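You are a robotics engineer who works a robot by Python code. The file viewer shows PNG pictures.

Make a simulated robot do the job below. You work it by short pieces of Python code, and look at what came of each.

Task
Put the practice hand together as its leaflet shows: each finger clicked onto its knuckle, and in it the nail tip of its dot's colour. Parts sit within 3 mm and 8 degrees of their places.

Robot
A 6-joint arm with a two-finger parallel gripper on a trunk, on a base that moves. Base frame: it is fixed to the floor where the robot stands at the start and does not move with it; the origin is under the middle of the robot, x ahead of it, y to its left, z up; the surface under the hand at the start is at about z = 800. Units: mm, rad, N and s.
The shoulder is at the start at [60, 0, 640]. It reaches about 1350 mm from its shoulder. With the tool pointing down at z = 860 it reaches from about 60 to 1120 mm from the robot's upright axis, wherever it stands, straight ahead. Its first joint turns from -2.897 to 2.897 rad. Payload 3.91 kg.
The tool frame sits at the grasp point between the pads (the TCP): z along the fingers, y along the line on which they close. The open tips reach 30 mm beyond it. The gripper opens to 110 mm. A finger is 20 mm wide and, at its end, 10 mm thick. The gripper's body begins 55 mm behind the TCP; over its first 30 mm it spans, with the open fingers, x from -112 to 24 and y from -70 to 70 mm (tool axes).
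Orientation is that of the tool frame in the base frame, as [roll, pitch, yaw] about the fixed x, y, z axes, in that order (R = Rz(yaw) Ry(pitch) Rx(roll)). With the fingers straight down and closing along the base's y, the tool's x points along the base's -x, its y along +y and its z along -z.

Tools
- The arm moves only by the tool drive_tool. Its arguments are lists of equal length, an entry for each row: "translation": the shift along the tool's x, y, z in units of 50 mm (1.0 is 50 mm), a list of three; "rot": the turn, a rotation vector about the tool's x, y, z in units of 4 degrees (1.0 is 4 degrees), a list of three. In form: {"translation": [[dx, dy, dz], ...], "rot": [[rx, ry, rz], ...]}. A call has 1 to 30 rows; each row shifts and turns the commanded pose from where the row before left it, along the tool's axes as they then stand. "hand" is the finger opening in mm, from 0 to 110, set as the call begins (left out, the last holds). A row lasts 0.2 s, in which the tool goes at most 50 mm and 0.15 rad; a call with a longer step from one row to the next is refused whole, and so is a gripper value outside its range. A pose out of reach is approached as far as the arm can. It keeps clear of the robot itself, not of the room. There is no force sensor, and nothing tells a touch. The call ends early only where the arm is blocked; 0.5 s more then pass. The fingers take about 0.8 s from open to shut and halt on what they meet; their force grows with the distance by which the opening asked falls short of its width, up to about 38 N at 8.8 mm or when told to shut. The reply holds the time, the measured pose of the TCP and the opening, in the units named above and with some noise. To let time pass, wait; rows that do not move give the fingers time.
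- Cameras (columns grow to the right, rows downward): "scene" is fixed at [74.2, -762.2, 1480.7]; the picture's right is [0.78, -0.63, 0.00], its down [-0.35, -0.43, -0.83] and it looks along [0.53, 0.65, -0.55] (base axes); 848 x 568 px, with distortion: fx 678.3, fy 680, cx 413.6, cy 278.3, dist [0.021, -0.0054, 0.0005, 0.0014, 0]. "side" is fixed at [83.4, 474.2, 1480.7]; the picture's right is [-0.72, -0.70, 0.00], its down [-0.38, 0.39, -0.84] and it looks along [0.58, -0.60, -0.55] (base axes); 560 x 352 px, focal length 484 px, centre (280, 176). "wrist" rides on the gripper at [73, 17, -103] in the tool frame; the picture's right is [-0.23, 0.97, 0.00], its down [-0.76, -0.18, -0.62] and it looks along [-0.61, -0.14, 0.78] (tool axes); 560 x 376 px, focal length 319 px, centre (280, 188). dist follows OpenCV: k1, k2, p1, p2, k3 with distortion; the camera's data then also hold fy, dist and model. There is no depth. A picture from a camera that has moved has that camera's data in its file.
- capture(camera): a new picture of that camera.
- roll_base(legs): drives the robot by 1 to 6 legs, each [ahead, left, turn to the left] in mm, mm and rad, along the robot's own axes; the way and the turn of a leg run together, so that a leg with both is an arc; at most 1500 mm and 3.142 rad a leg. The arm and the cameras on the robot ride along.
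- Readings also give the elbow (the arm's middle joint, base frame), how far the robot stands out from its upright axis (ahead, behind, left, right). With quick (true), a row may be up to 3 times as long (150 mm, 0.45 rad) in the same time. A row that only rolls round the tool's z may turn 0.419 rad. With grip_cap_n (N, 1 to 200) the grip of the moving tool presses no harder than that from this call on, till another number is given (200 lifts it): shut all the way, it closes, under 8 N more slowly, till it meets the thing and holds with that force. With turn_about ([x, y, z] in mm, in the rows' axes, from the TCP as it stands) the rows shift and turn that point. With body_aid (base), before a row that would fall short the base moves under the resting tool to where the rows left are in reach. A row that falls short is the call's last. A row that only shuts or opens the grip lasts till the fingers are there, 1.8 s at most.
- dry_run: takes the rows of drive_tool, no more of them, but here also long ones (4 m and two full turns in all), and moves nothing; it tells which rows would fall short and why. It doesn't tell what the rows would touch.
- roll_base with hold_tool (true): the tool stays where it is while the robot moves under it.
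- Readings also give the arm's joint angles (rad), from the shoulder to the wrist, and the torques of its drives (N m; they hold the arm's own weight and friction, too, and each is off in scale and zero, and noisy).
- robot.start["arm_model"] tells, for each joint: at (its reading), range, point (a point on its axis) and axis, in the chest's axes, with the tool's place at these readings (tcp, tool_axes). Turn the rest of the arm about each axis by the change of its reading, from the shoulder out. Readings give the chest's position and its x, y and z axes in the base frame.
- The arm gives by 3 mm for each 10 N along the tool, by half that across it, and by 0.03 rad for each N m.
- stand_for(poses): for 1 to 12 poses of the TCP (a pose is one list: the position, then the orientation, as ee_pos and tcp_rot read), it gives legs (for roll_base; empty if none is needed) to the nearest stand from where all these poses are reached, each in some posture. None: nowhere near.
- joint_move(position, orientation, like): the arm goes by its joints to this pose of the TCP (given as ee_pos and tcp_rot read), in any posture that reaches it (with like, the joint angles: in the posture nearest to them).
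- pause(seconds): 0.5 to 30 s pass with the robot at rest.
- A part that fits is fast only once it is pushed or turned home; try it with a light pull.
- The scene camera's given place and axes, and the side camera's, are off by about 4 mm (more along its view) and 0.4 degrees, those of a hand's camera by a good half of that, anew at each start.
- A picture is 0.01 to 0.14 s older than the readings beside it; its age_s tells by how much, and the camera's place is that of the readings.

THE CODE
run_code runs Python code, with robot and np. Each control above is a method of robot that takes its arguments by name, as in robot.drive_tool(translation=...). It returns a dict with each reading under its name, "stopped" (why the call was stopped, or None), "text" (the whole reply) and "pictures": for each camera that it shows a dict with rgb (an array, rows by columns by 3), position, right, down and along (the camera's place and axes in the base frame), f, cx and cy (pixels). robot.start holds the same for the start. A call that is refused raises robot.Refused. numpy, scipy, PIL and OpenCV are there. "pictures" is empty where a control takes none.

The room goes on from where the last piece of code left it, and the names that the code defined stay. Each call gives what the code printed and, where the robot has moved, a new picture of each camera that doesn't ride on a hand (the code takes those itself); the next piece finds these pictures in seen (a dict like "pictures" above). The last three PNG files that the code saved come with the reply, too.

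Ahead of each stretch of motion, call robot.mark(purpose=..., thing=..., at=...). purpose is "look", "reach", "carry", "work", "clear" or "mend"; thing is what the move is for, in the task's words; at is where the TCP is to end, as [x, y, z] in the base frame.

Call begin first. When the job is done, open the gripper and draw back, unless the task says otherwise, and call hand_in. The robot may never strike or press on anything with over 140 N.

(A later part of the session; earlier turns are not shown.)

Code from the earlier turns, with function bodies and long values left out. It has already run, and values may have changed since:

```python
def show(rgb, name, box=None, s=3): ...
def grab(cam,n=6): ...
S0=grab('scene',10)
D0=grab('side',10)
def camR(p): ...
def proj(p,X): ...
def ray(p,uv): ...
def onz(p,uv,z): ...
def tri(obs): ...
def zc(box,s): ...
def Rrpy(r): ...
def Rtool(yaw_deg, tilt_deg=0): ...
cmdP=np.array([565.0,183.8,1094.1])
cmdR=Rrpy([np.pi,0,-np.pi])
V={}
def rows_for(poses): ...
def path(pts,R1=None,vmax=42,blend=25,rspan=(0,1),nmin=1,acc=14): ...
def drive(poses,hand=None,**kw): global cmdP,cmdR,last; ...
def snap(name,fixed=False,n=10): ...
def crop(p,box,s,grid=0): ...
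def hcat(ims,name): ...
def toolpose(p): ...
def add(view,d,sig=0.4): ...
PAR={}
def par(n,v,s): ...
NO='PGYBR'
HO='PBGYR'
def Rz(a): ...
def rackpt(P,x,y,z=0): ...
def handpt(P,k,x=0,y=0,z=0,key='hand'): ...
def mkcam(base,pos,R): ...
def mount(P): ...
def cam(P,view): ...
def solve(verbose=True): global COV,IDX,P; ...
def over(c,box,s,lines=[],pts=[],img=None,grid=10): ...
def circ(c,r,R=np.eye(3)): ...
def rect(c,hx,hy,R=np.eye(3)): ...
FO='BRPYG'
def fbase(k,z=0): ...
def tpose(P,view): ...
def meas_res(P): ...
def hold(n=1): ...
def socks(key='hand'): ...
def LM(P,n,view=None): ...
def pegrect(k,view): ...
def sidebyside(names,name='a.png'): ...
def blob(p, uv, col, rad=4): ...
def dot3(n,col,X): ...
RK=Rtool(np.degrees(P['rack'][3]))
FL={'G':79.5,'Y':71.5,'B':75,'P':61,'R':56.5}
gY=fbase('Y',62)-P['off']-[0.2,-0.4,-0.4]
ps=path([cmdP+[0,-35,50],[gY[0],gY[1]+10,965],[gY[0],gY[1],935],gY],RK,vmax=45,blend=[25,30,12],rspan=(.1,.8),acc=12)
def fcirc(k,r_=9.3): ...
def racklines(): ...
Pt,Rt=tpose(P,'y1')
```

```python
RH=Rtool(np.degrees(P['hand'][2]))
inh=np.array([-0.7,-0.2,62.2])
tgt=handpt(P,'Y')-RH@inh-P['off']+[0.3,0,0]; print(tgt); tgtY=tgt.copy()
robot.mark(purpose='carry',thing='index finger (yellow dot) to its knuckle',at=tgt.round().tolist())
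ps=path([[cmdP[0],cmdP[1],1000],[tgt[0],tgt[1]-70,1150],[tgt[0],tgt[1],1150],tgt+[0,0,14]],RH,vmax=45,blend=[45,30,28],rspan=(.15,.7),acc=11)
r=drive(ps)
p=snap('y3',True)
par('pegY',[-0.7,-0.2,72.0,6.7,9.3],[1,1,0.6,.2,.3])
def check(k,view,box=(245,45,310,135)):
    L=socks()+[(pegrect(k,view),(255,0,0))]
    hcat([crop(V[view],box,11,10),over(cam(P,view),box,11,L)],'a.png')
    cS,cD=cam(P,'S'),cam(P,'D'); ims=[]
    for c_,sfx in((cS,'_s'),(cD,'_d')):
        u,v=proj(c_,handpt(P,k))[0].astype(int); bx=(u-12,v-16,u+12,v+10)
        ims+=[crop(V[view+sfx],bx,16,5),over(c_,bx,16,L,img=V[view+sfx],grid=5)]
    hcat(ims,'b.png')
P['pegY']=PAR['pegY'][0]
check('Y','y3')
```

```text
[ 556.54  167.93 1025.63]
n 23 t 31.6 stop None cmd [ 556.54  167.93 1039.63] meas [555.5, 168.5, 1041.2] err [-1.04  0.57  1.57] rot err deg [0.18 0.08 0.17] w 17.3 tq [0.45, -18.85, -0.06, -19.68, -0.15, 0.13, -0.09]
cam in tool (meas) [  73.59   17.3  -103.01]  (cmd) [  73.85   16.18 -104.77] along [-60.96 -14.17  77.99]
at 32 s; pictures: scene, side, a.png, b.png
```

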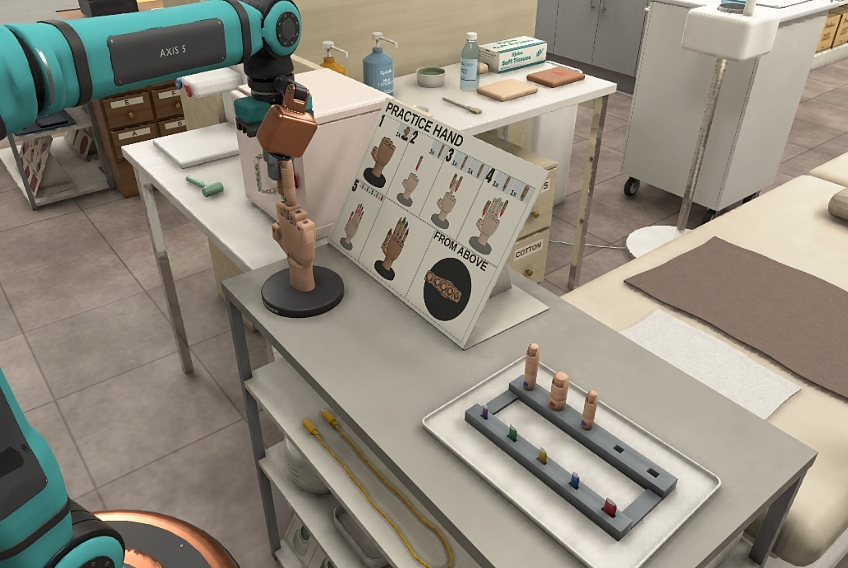

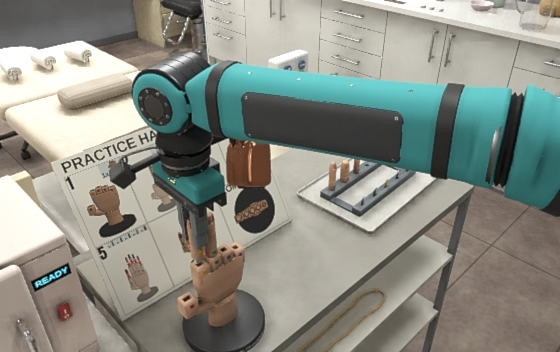

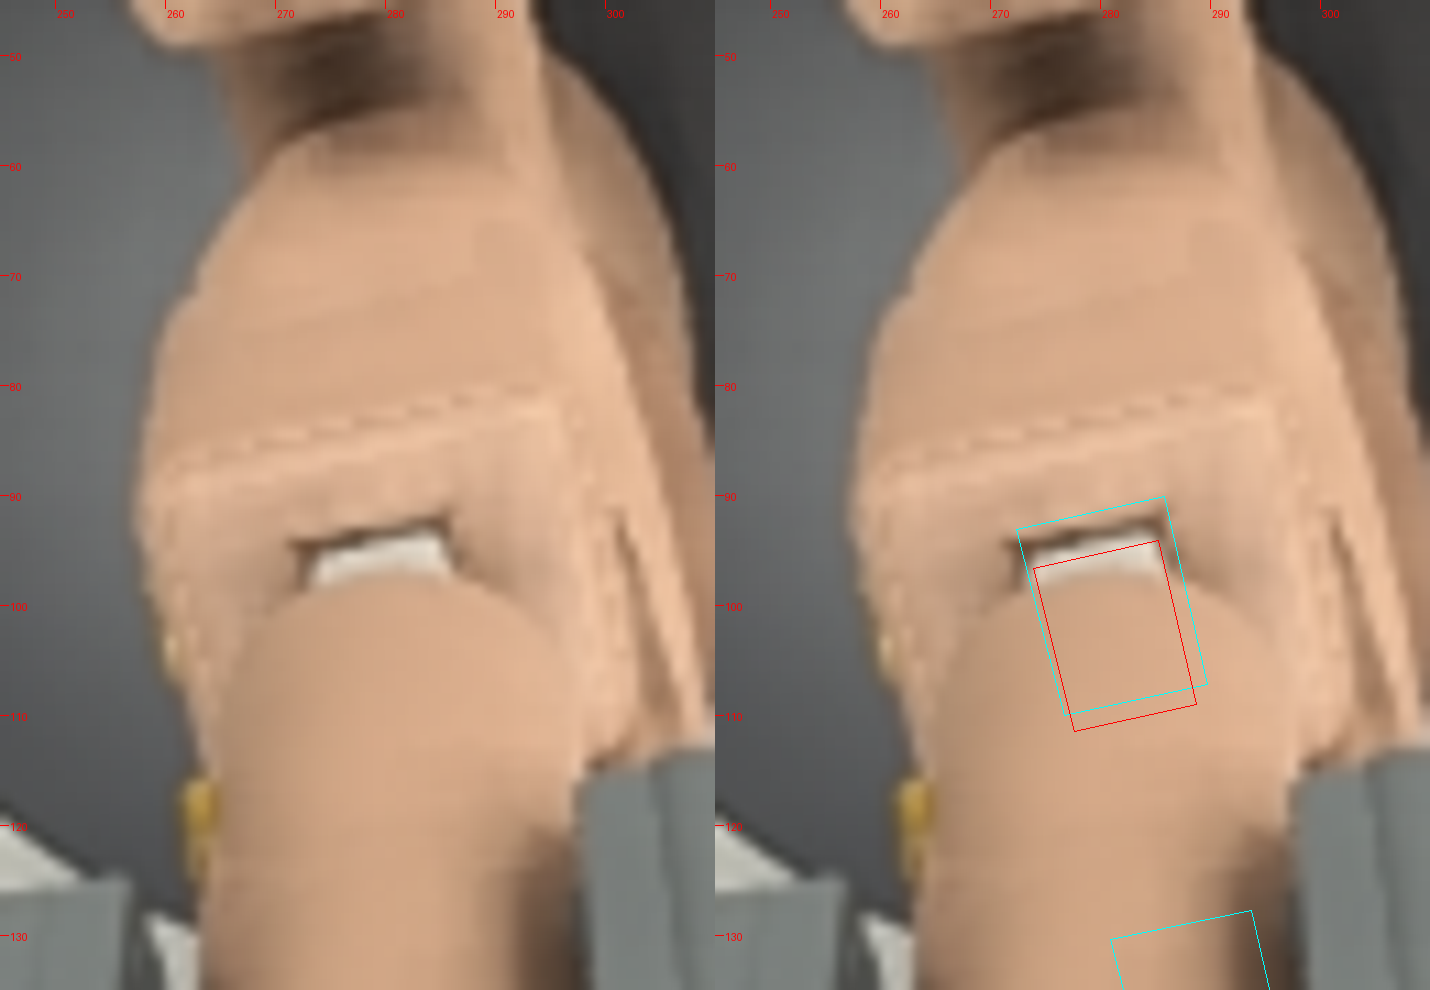

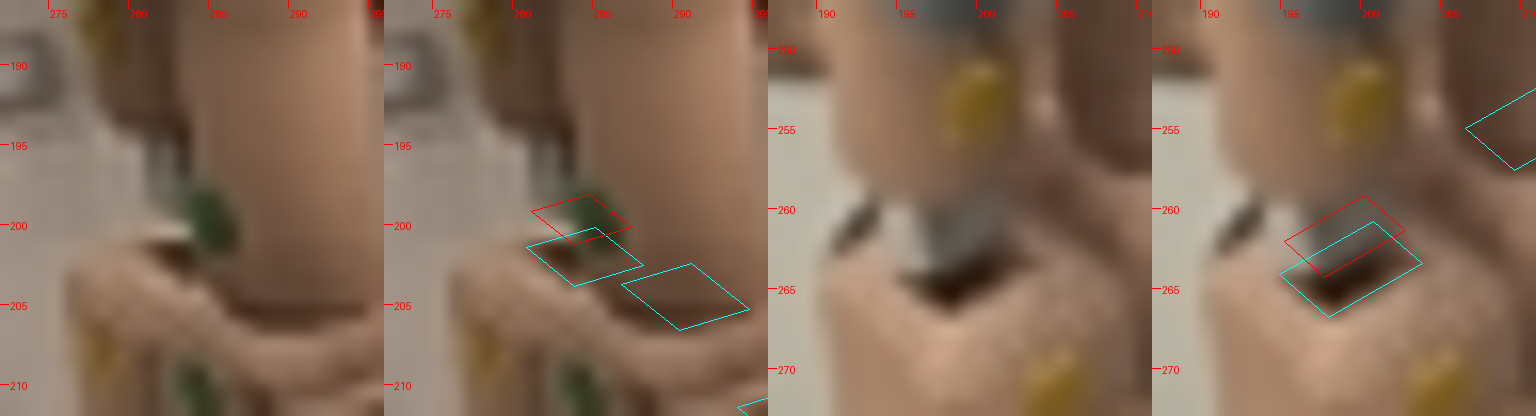

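```python
add('y3',{'hYa':(271.2,94.3),'hYb':(285.8,91.3),'pegYa@y3':(272.9,95.9),'pegYb@y3':(284.8,93.3)},0.35)
add('D',{'pegYa@y3':(197.3,264.2)},0.5)
solve(False); print(P['v_y3'],P['pegY'],'peg-socket',LM(P,'pegYo@y3')-handpt(P,'Y'))
hcat([crop(V['y3'],(245,0,305,55),12,10),over(cam(P,'y3'),(245,0,305,55),12,socks())],'a.png')
```

```text
[ 0.37  0.42  0.01  0.   -0.    0.  ] [-0.09 -0.5  71.92  6.78  9.33] peg-socket [0.42 1.24 4.24]
at 32 s; pictures: a.png
```

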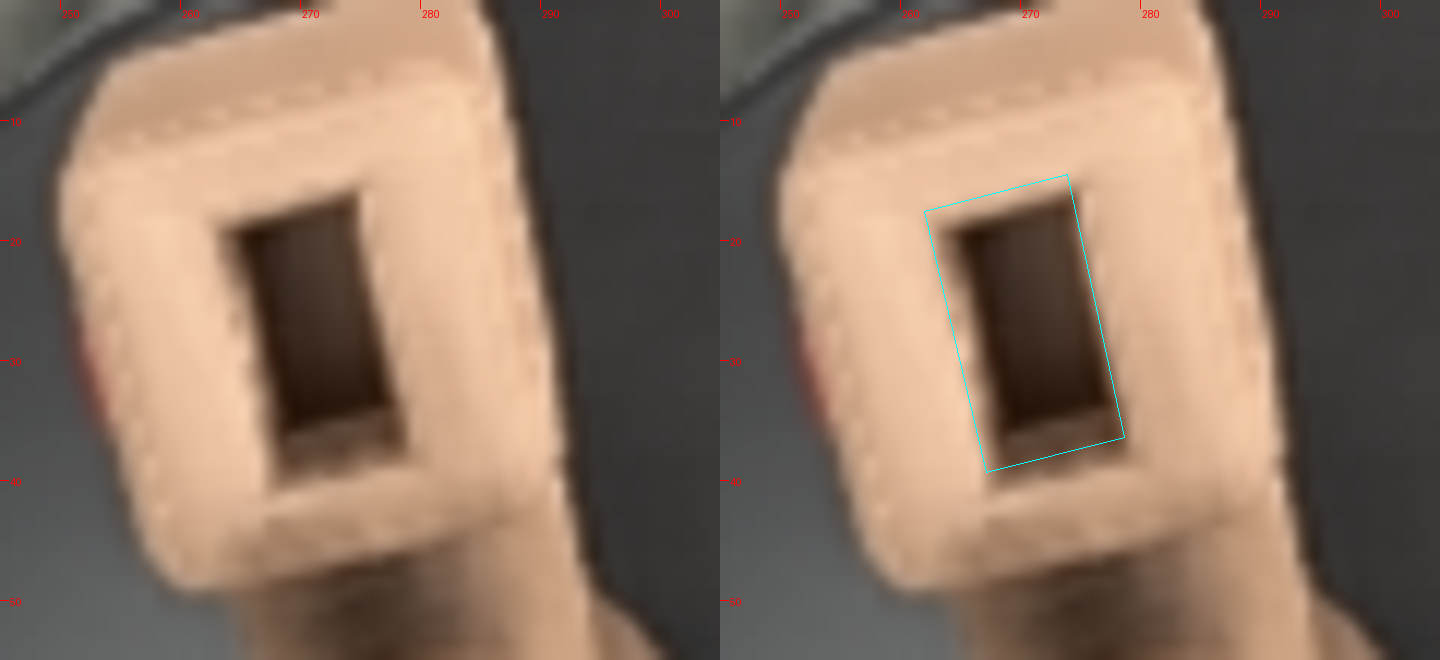

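```python
add('y3',dict(hRa=(263.0,19.0),hRb=(275.6,15.4),hRc=(279.7,38.0),hRd=(267.6,41.2)),0.35)
solve(False); d=LM(P,'pegYo@y3')-handpt(P,'Y'); print(P['v_y3'],P['pegY'],'peg-socket',d,P['hz'],P['hy'],P['hxR'])
def insert(d,name,thing,depth=9.8,press=5.5,pull=1.6):
    t0=last['joint torques'][3]
    b0=cmdP-[d[0],d[1],0]; seat=b0-[0,0,d[2]+depth]
    robot.mark(purpose='work',thing=thing,at=seat.round().tolist())
    zs=[0.5,max(d[2]-1.5,1),d[2]+2,d[2]+6,d[2]+depth-0.3]
    r=drive([(b0-[0,0,z],cmdR) for z in zs])
    F=(r['joint torques'][3]-t0)/0.5; print('force ~',round(F,1))
    snap(name+'a',True)
    if F>10: print('resists, stop'); return False
    r=drive([(seat-[0,0,z],cmdR) for z in (press/2,press,press)]); print('force ~',round((r['joint torques'][3]-t0)/0.5,1))
    snap(name+'b',True)
    r=drive([(seat+[0,0,z],cmdR) for z in (-press/2,0,pull)]); print('force ~',round((r['joint torques'][3]-t0)/0.5,1))
    snap(name+'c',True)
    return True
ok=insert(d,'y4','click index finger onto its knuckle')
ns=[n for n in('y3','y4a','y4b','y4c') if n in V]
hcat([crop(V[n],(245,10,315,215),5,10) for n in ns],'a.png')
hcat([crop(V[n+'_d'],(185,240,215,280),12,10) for n in ns],'b.png')
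for n in ns[1:]: print(n,blob(V[n+'_d'],proj(cam(P,'D'),handpt(P,'Y',-9,0,12.4))[0],'Y')-proj(cam(P,'D'),handpt(P,'Y',-9,0,12.4))[0])
```

```text
[0.28 0.62 0.15 0.   0.   0.  ] [-0.09 -0.6  71.96  6.79  9.33] peg-socket [0.37 1.55 4.53] [956.86 965.79 969.53 964.64 911.44] [-46.03 -22.96  -0.    23.14  52.33] [-0.01]
n 5 t 33.0 stop None cmd [ 556.17  166.38 1025.59] meas [555.0, 166.0, 1027.7] err [-1.17 -0.38  2.11] rot err deg [0.31 0.42 0.23] w 17.3 tq [1.92, -16.95, -0.18, -19.36, -0.91, -0.39, -0.08]
force ~ 0.6
cam in tool (meas) [  73.52   17.87 -103.07]  (cmd) [  72.64   17.21 -105.41] along [-60.55 -14.48  78.26]
n 3 t 33.7 stop None cmd [ 556.17  166.38 1019.79] meas [554.3, 166.4, 1023.9] err [-1.87  0.02  4.11] rot err deg [ 0.28 -0.1   0.23] w 17.3 tq [3.8, -10.37, -0.13, -14.29, -1.45, -0.7, -0.11]
force ~ 10.8
cam in tool (meas) [  74.05   16.79 -105.5 ]  (cmd) [  73.51   14.46 -110.01] along [-60.68 -14.31  78.18]
n 3 t 34.6 stop None cmd [ 556.17  166.38 1026.89] meas [556.1, 166.5, 1025.6] err [-0.07  0.12 -1.29] rot err deg [0.12 0.09 0.06] w 17.3 tq [1.5, -19.21, -0.34, -21.95, -0.95, -0.42, -0.03]
force ~ -4.5
cam in tool (meas) [  72.12   15.12 -103.78]  (cmd) [  72.04   15.13 -102.61] along [-60.66 -14.11  78.24]
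y4a [ 0.17 -0.81]
y4b [0.31 0.25]
y4c [ 0.16 -0.05]
at 35 s; pictures: scene, side, a.png, b.png
```

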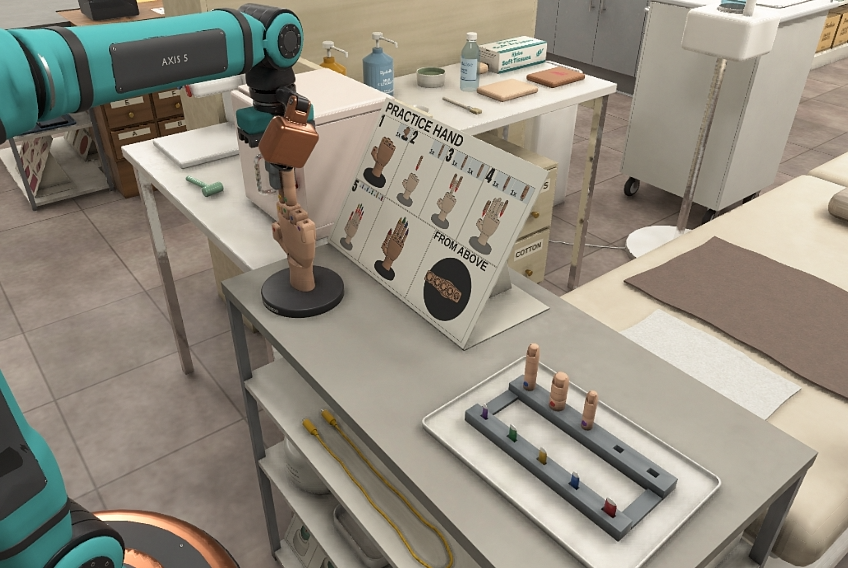

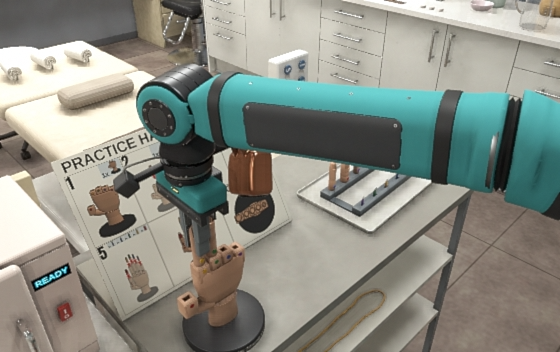

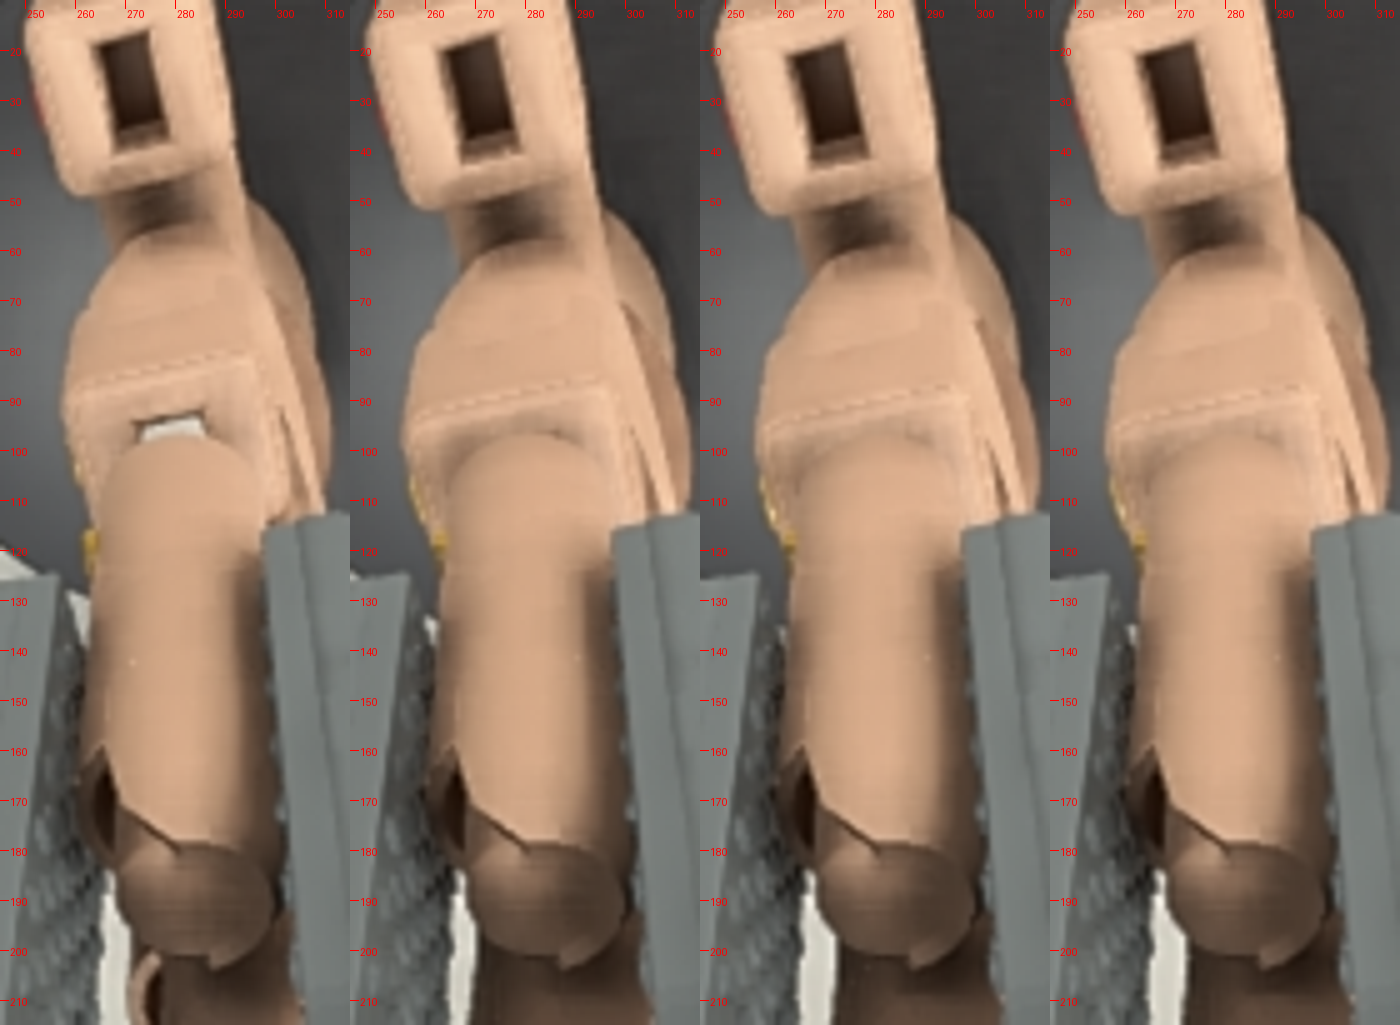

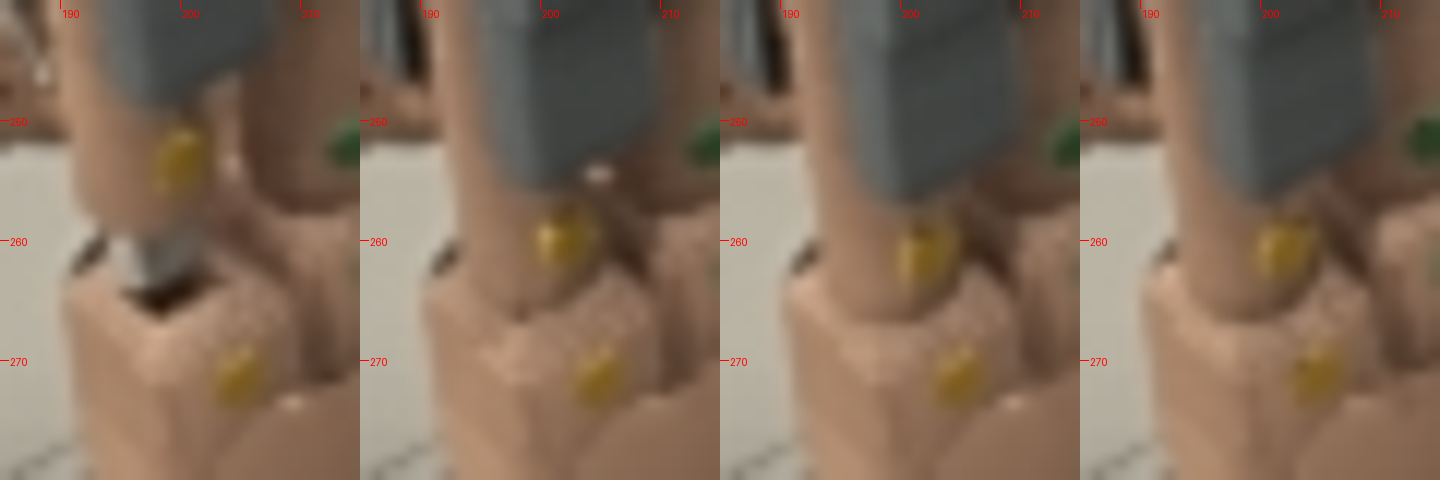

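```python
robot.mark(purpose='clear',thing='index finger (yellow dot)',at=cmdP.round().tolist())
r=drive(hold(1),hand=42)
p=snap('y5',True)
gB=fbase('B',65.5)-P['off']+[0.5,0.2,0.3]
robot.mark(purpose='reach',thing='ring finger (blue dot)',at=gB.round().tolist())
ps=path([cmdP+[0,-45,65],[gB[0],gB[1]+10,965],[gB[0],gB[1],935],gB],RK,vmax=45,blend=[25,30,12],rspan=(.15,.8),acc=12)
r=drive(ps)
p=snap('b1',True)
over(cam(P,'b1'),(40,0,350,230),5,fcirc('B',8.5)+racklines()).save('a.png')
hcat([crop(V['y5'],(220,0,340,250),5,10),crop(V['b1_d'],(170,200,255,325),8,10)],'b.png')
def handshift(n):
    for k in HO:
        u=proj(cam(P,'D'),handpt(P,k,-13,0,-7.4))[0]; print(k,blob(V[n+'_d'],u,k)-blob(D0,u,k),end=' ')
    print()
handshift('b1')
```

```text
n 1 t 35.3 stop None cmd [ 556.17  166.38 1026.89] meas [555.3, 166.8, 1026.7] err [-0.87  0.42 -0.19] rot err deg [0.   0.09 0.06] w 42.7 tq [0.17, -18.25, -0.24, -20.16, -0.1, 0.24, -0.06]
cam in tool (meas) [  72.76   18.28 -104.43]  (cmd) [  73.16   17.48 -104.21] along [-60.38 -14.09  78.46]
n 17 t 39.9 stop None cmd [ 665.2  -298.57  884.91] meas [664.4, -298.0, 888.6] err [-0.8   0.57  3.69] rot err deg [0.28 0.16 0.02] w 42.7 tq [0.43, -33.91, -0.2, -19.53, -0.01, 0.02, -0.09]
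cam in tool (meas) [  72.54   16.71 -103.28]  (cmd) [  72.62   16.16 -107.29] along [-60.73 -14.1   78.19]
P [ 0.04 -0.02] B [-0.06 -0.04] G [-0.28  0.04] Y [-0.15  0.01] R [-0.14  0.03]
at 40 s; pictures: scene, side, a.png, b.png
```

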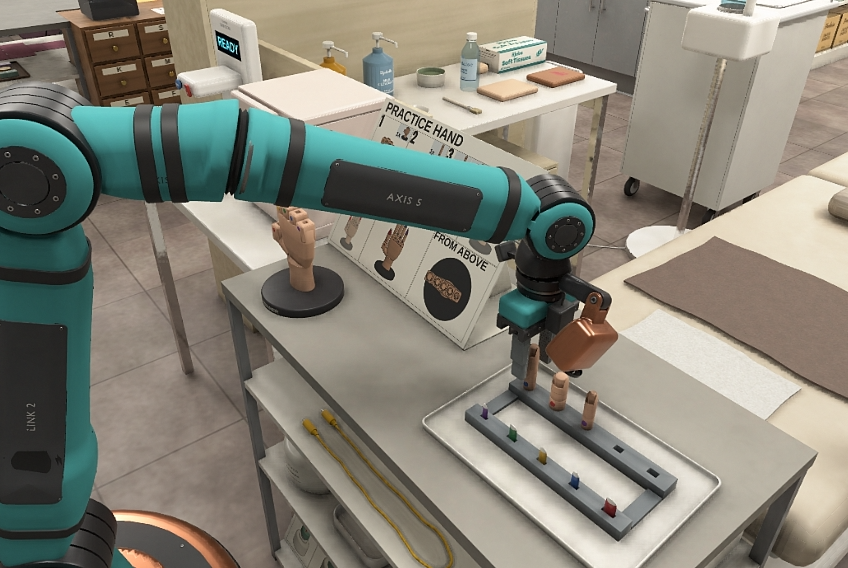

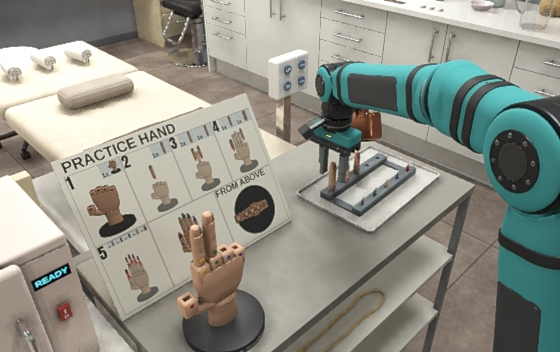

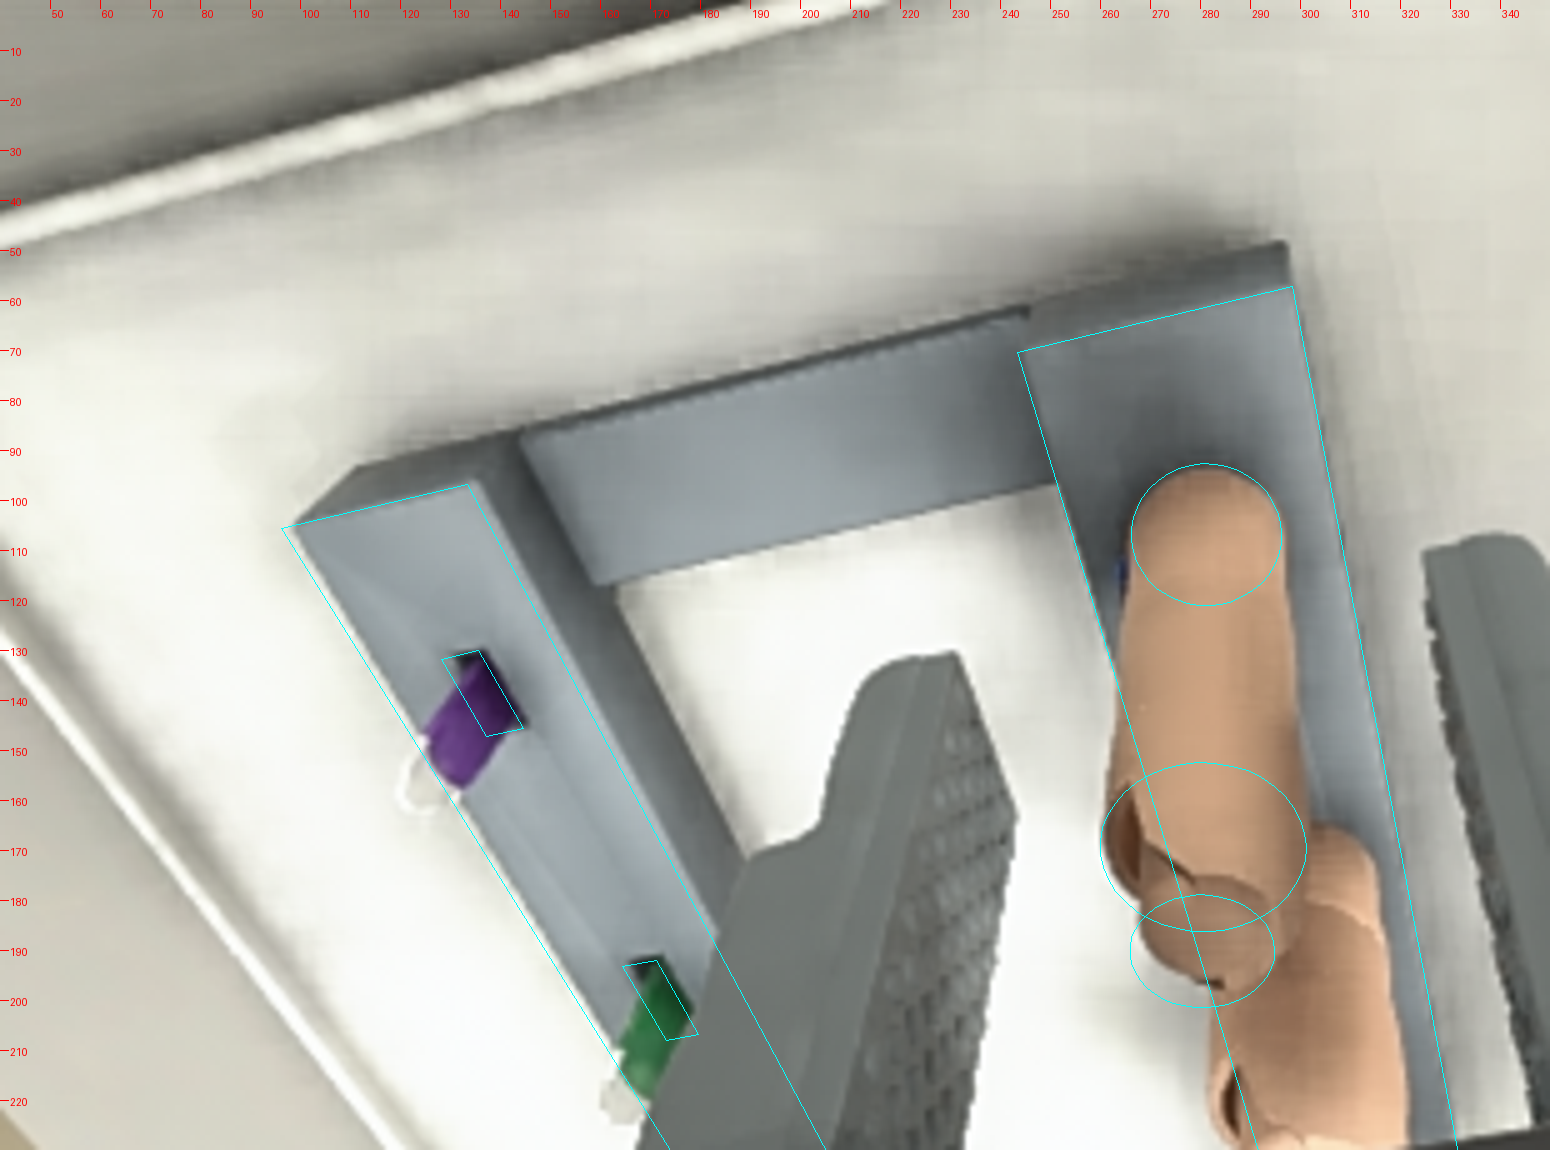

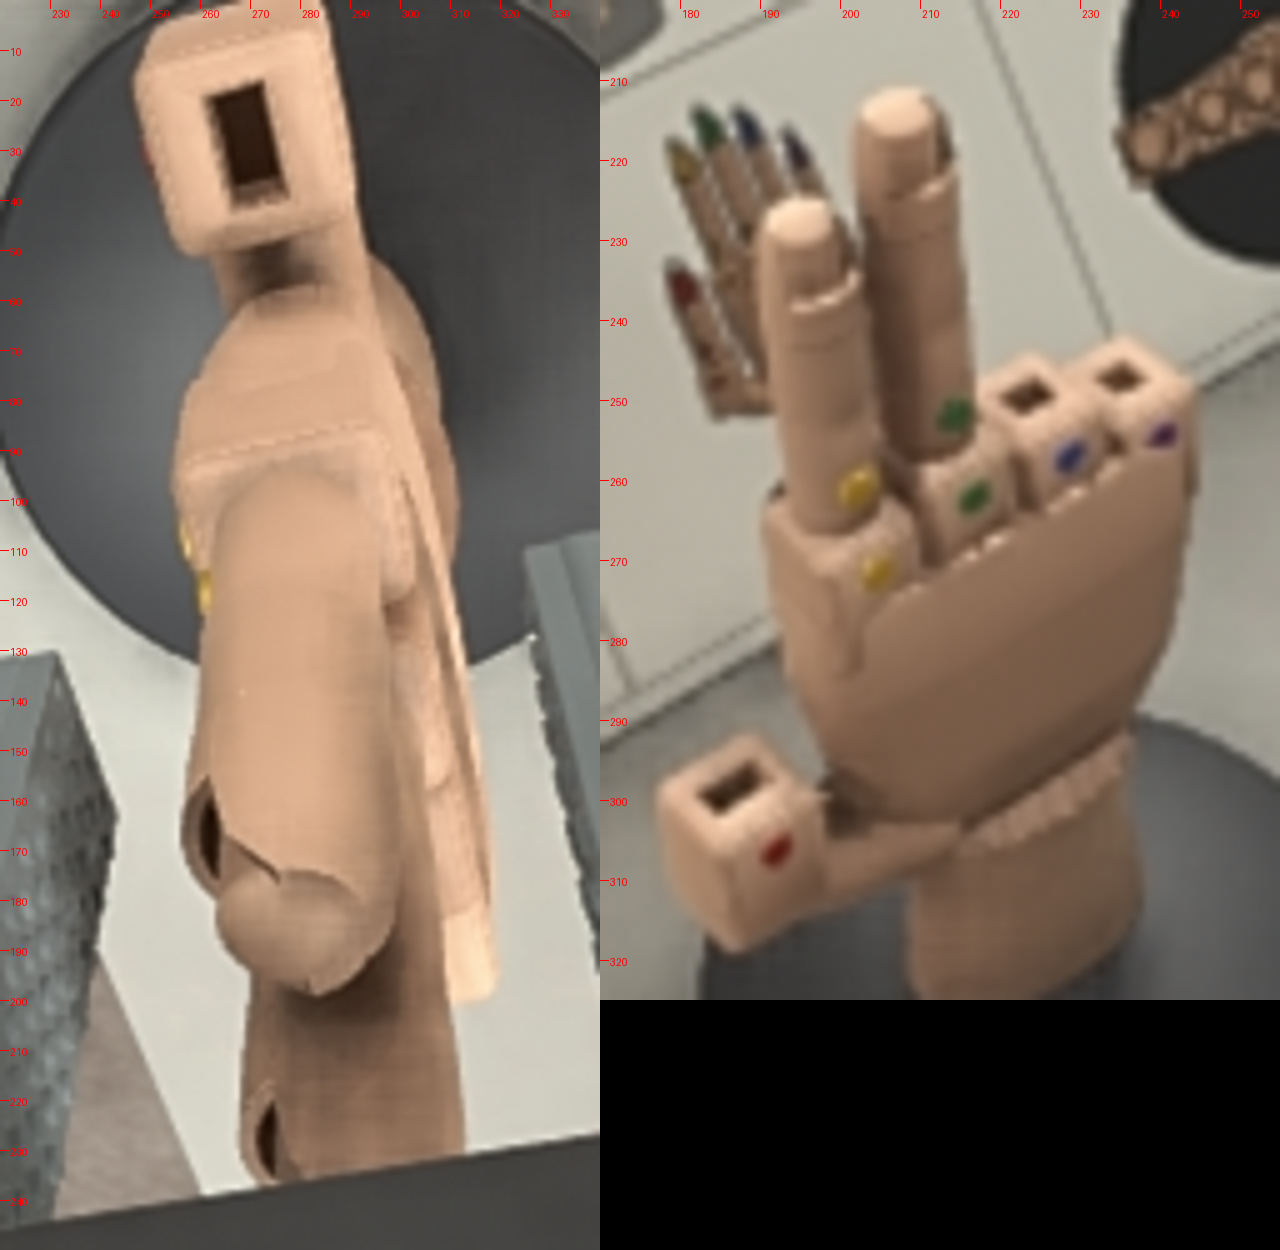

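```python
add('b1',dict(n1=(97.8,105.4),n2=(135.0,96.4),f2=(298.8,57.0),sPa=(129.6,131.6),sPb=(136.8,129.6),sPc=(145.4,144.8),sGa=(165.6,192.6),sGb=(172.8,191.0)),0.45)
solve(False); Pt,Rt=tpose(P,'b1'); inh=Rt.T@(fbase('B')-Pt); print(P['v_b1'],inh,P['dm'],P['dr']*1000,P['off'],np.degrees(P['rack'][3]))
r=drive(hold(1),hand=0)
p=snap('b2')
hcat([over(cam(P,'b1'),(220,70,340,220),6,fcirc('B',8.5)),crop(V['b2'],(220,70,340,220),6,10)],'c.png')
assert 13<r['width']<20
inh=np.array([inh[0]+0.4,-0.4,inh[2]])
RH=Rtool(np.degrees(P['hand'][2]))
tgt=handpt(P,'B')-RH@inh-P['off']+[0,-0.4,0]; print(tgt)
robot.mark(purpose='carry',thing='ring finger (blue dot) to its knuckle',at=tgt.round().tolist())
ps=path([[cmdP[0],cmdP[1],935],[tgt[0],tgt[1]-45,1085],[tgt[0],tgt[1]-3,1080],tgt+[0,0,14]],RH,vmax=45,blend=[25,25,18],rspan=(.15,.7),acc=9)
print(np.array([q[0] for q in ps]))
r=drive(ps)
p=snap('b3',True)
par('pegB',[inh[0],-0.4,inh[2]+10.3,6.7,8.1],[1,1,0.6,.2,.3]); P['pegB']=PAR['pegB'][0]
check('B','b3')
```

```text
[-0.22  0.2   0.89 -0.    0.   -0.  ] [-0.75 -0.08 66.9 ] [ 0.98  0.08 -0.19] [-0.52  4.78  1.5 ] [-1.04 -0.24  1.59] 1.324620298751903
n 1 t 40.7 stop None cmd [ 665.2  -298.57  884.91] meas [664.2, -298.3, 888.5] err [-1.    0.27  3.59] rot err deg [0.28 0.16 0.02] w 16.2 tq [0.61, -34.15, -0.47, -19.16, 0.01, 0.12, -0.08]
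cam in tool (meas) [  72.54   16.71 -103.28]  (cmd) [  72.32   15.95 -107.19] along [-60.7  -14.03  78.22]
[ 553.91  120.94 1031.27]
[[ 665.2  -298.57  890.94]
 [ 665.2  -298.57  905.56]
 [ 664.03 -294.62  928.15]
 [ 656.85 -270.47  946.25]
 [ 646.1  -234.27  960.75]
 [ 634.65 -195.77  976.17]
 [ 623.21 -157.27  991.59]
 [ 611.77 -118.76 1007.02]
 [ 600.33  -80.26 1022.44]
 [ 588.88  -41.76 1037.86]
 [ 577.44   -3.25 1053.28]
 [ 566.     35.25 1068.7 ]
 [ 556.13   72.21 1081.56]
 [ 553.91  103.72 1081.46]
 [ 553.91  118.93 1065.82]
 [ 553.91  120.43 1051.27]
 [ 553.91  120.94 1045.27]]
n 17 t 45.3 stop None cmd [ 553.91  120.94 1045.27] meas [552.6, 121.7, 1046.7] err [-1.31  0.76  1.43] rot err deg [0.12 0.14 0.1 ] w 16.2 tq [0.43, -17.45, -0.31, -19.84, -0.07, 0.1, -0.08]
cam in tool (meas) [  71.7    17.11 -102.7 ]  (cmd) [  72.21   15.9  -104.23] along [-60.74 -13.98  78.21]
at 45 s; pictures: scene, side, c.png, a.png, b.png
```

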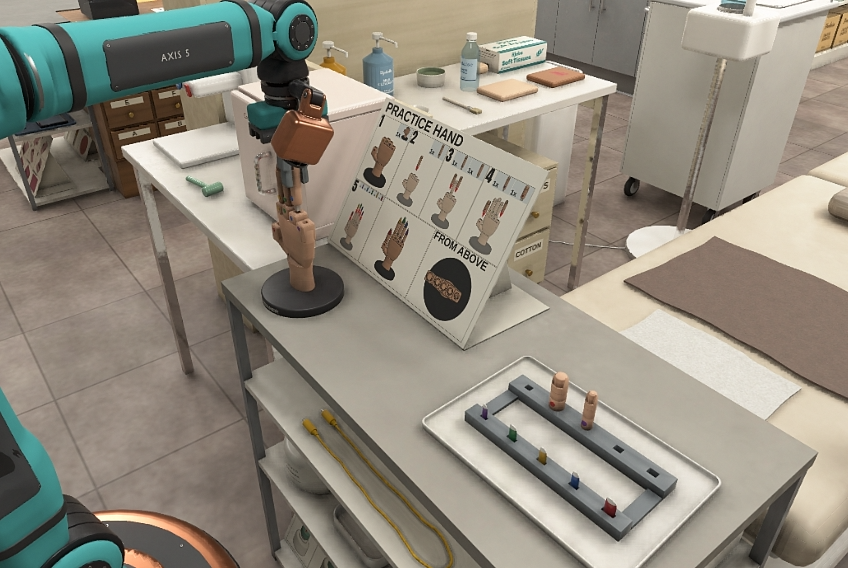

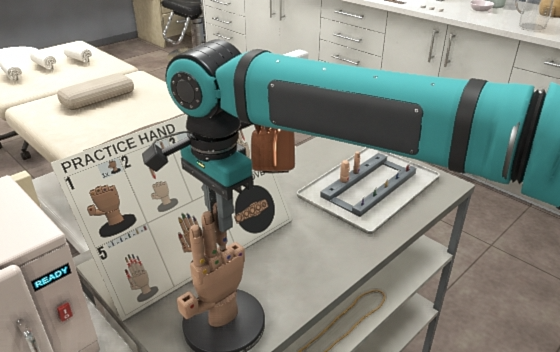

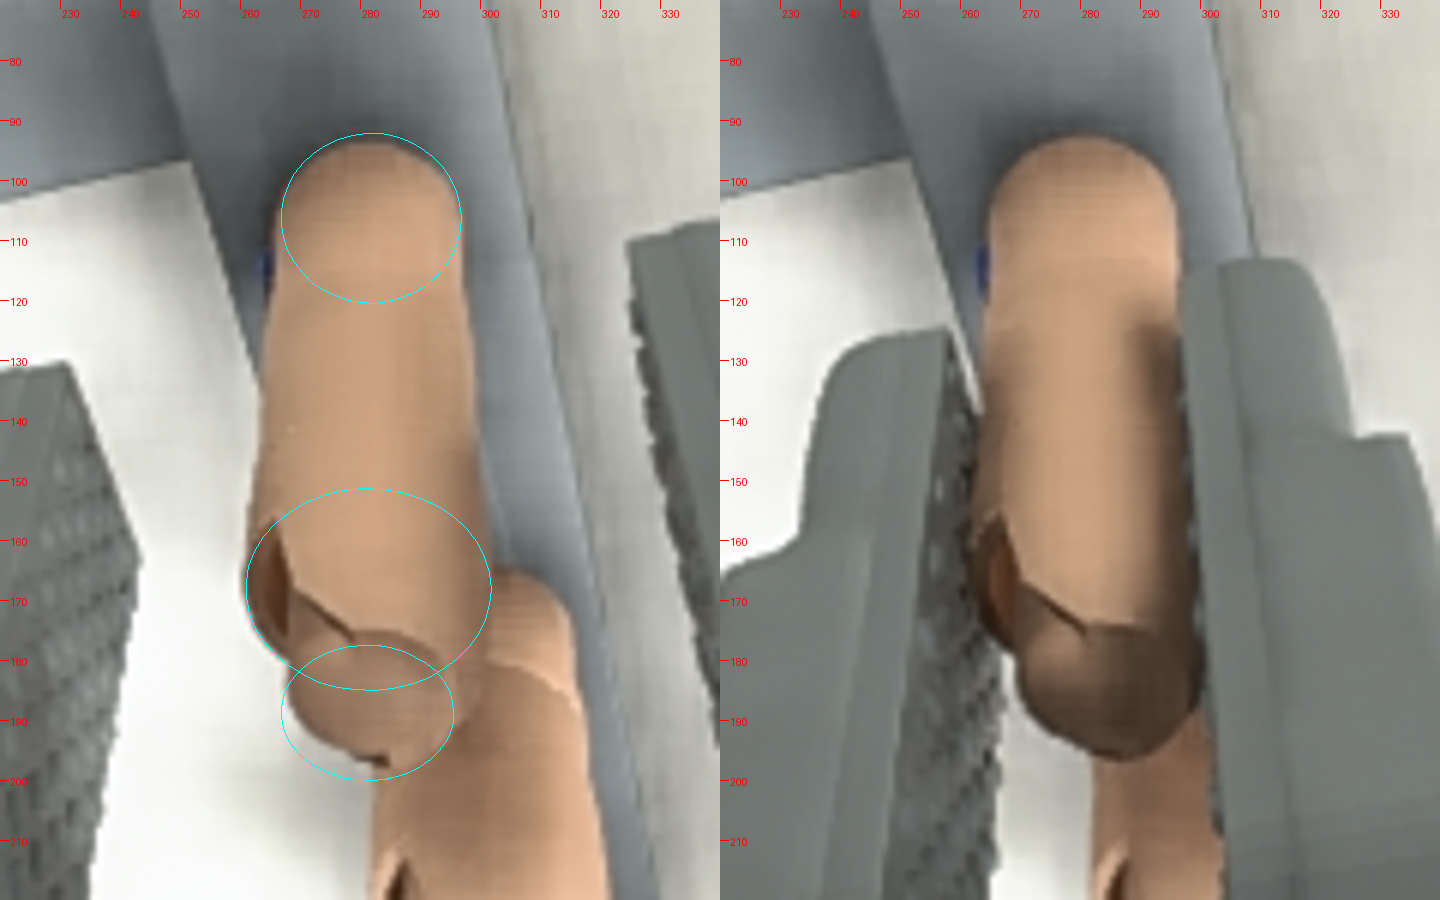

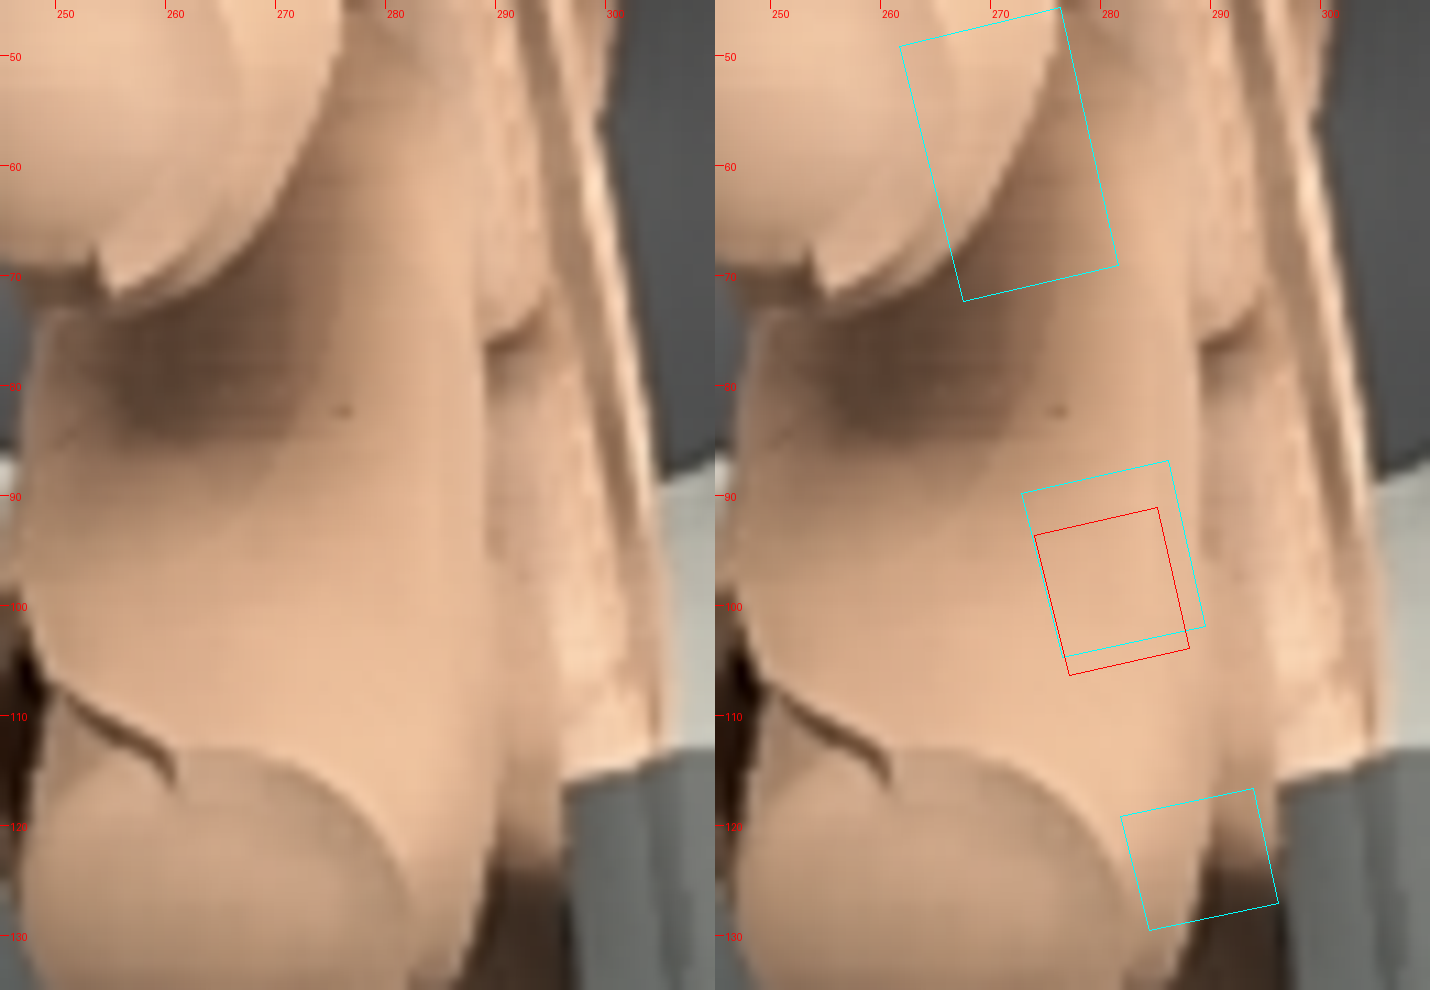

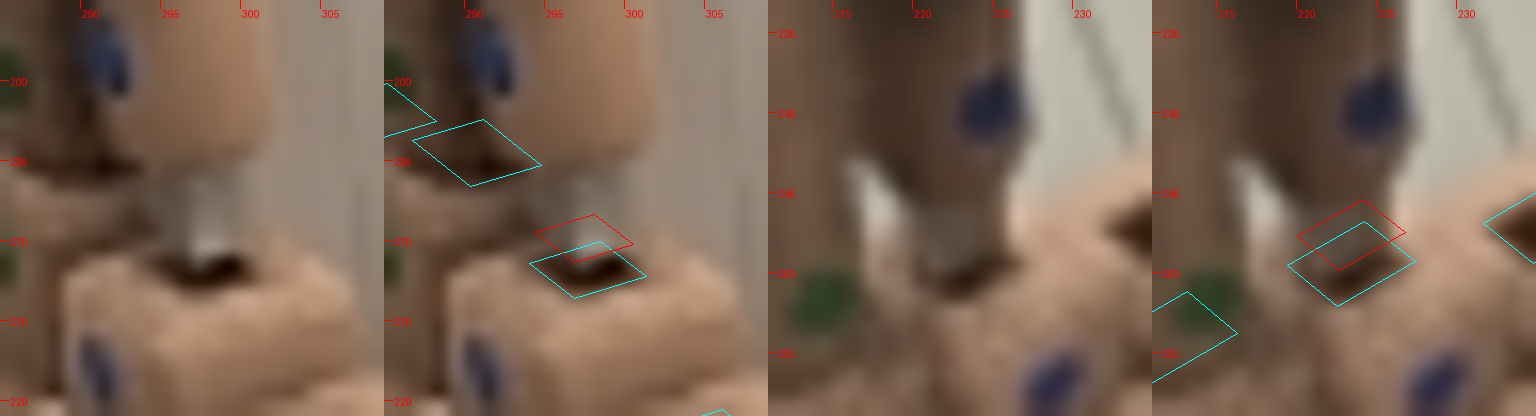

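```python
hcat([crop(V['b3'],(215,10,305,160),7,10),crop(V['h6'],(245,140,305,205),7,10),crop(V['y5'],(250,145,305,240),7,10)],'a.png')
hcat([crop(V['h6'],(250,38,290,75),14,5),crop(V['y5'],(250,8,290,48),14,5)],'b.png')
for n in ('b3',):
    Y,us,ud=dot3(n,'B',handpt(P,'B',-8.5,0,27)); print(n,Rz(-P['hand'][2])@(Y-handpt(P,'B')))
for n,z in (('h2',24),('h3',12.5),('h6',12.5),('y5',12.5),('b3',12.5)):
    Y,us,ud=dot3(n,'G',handpt(P,'G',-9.5,0,z)); print(n,Rz(-P['hand'][2])@(Y-handpt(P,'G')))
for k in 'PBG':
    Y,us,ud=dot3('w0',k,handpt(P,k,-13,0,-7.4)); print(k,Rz(-P['hand'][2])@(Y-handpt(P,k)))
    Y,us,ud=dot3('b3',k,handpt(P,k,-13,0,-7.4)); print(k,Rz(-P['hand'][2])@(Y-handpt(P,k)))
```

```text
b3 [-7.83  0.94 25.55]
h2 [-9.36 -1.06 24.19]
h3 [-9.32 -0.07 12.51]
h6 [-9.75  0.11 11.81]
y5 [-7.73  2.39 12.07]
b3 [-9.69  0.33 11.85]
P [-12.64  -0.38  -7.42]
P [-12.71  -0.24  -7.39]
B [-12.68  -0.24  -7.85]
B [-12.78  -0.15  -7.73]
G [-13.    -0.34  -7.26]
G [-12.82  -0.08  -7.55]
at 45 s; pictures: a.png, b.png
```

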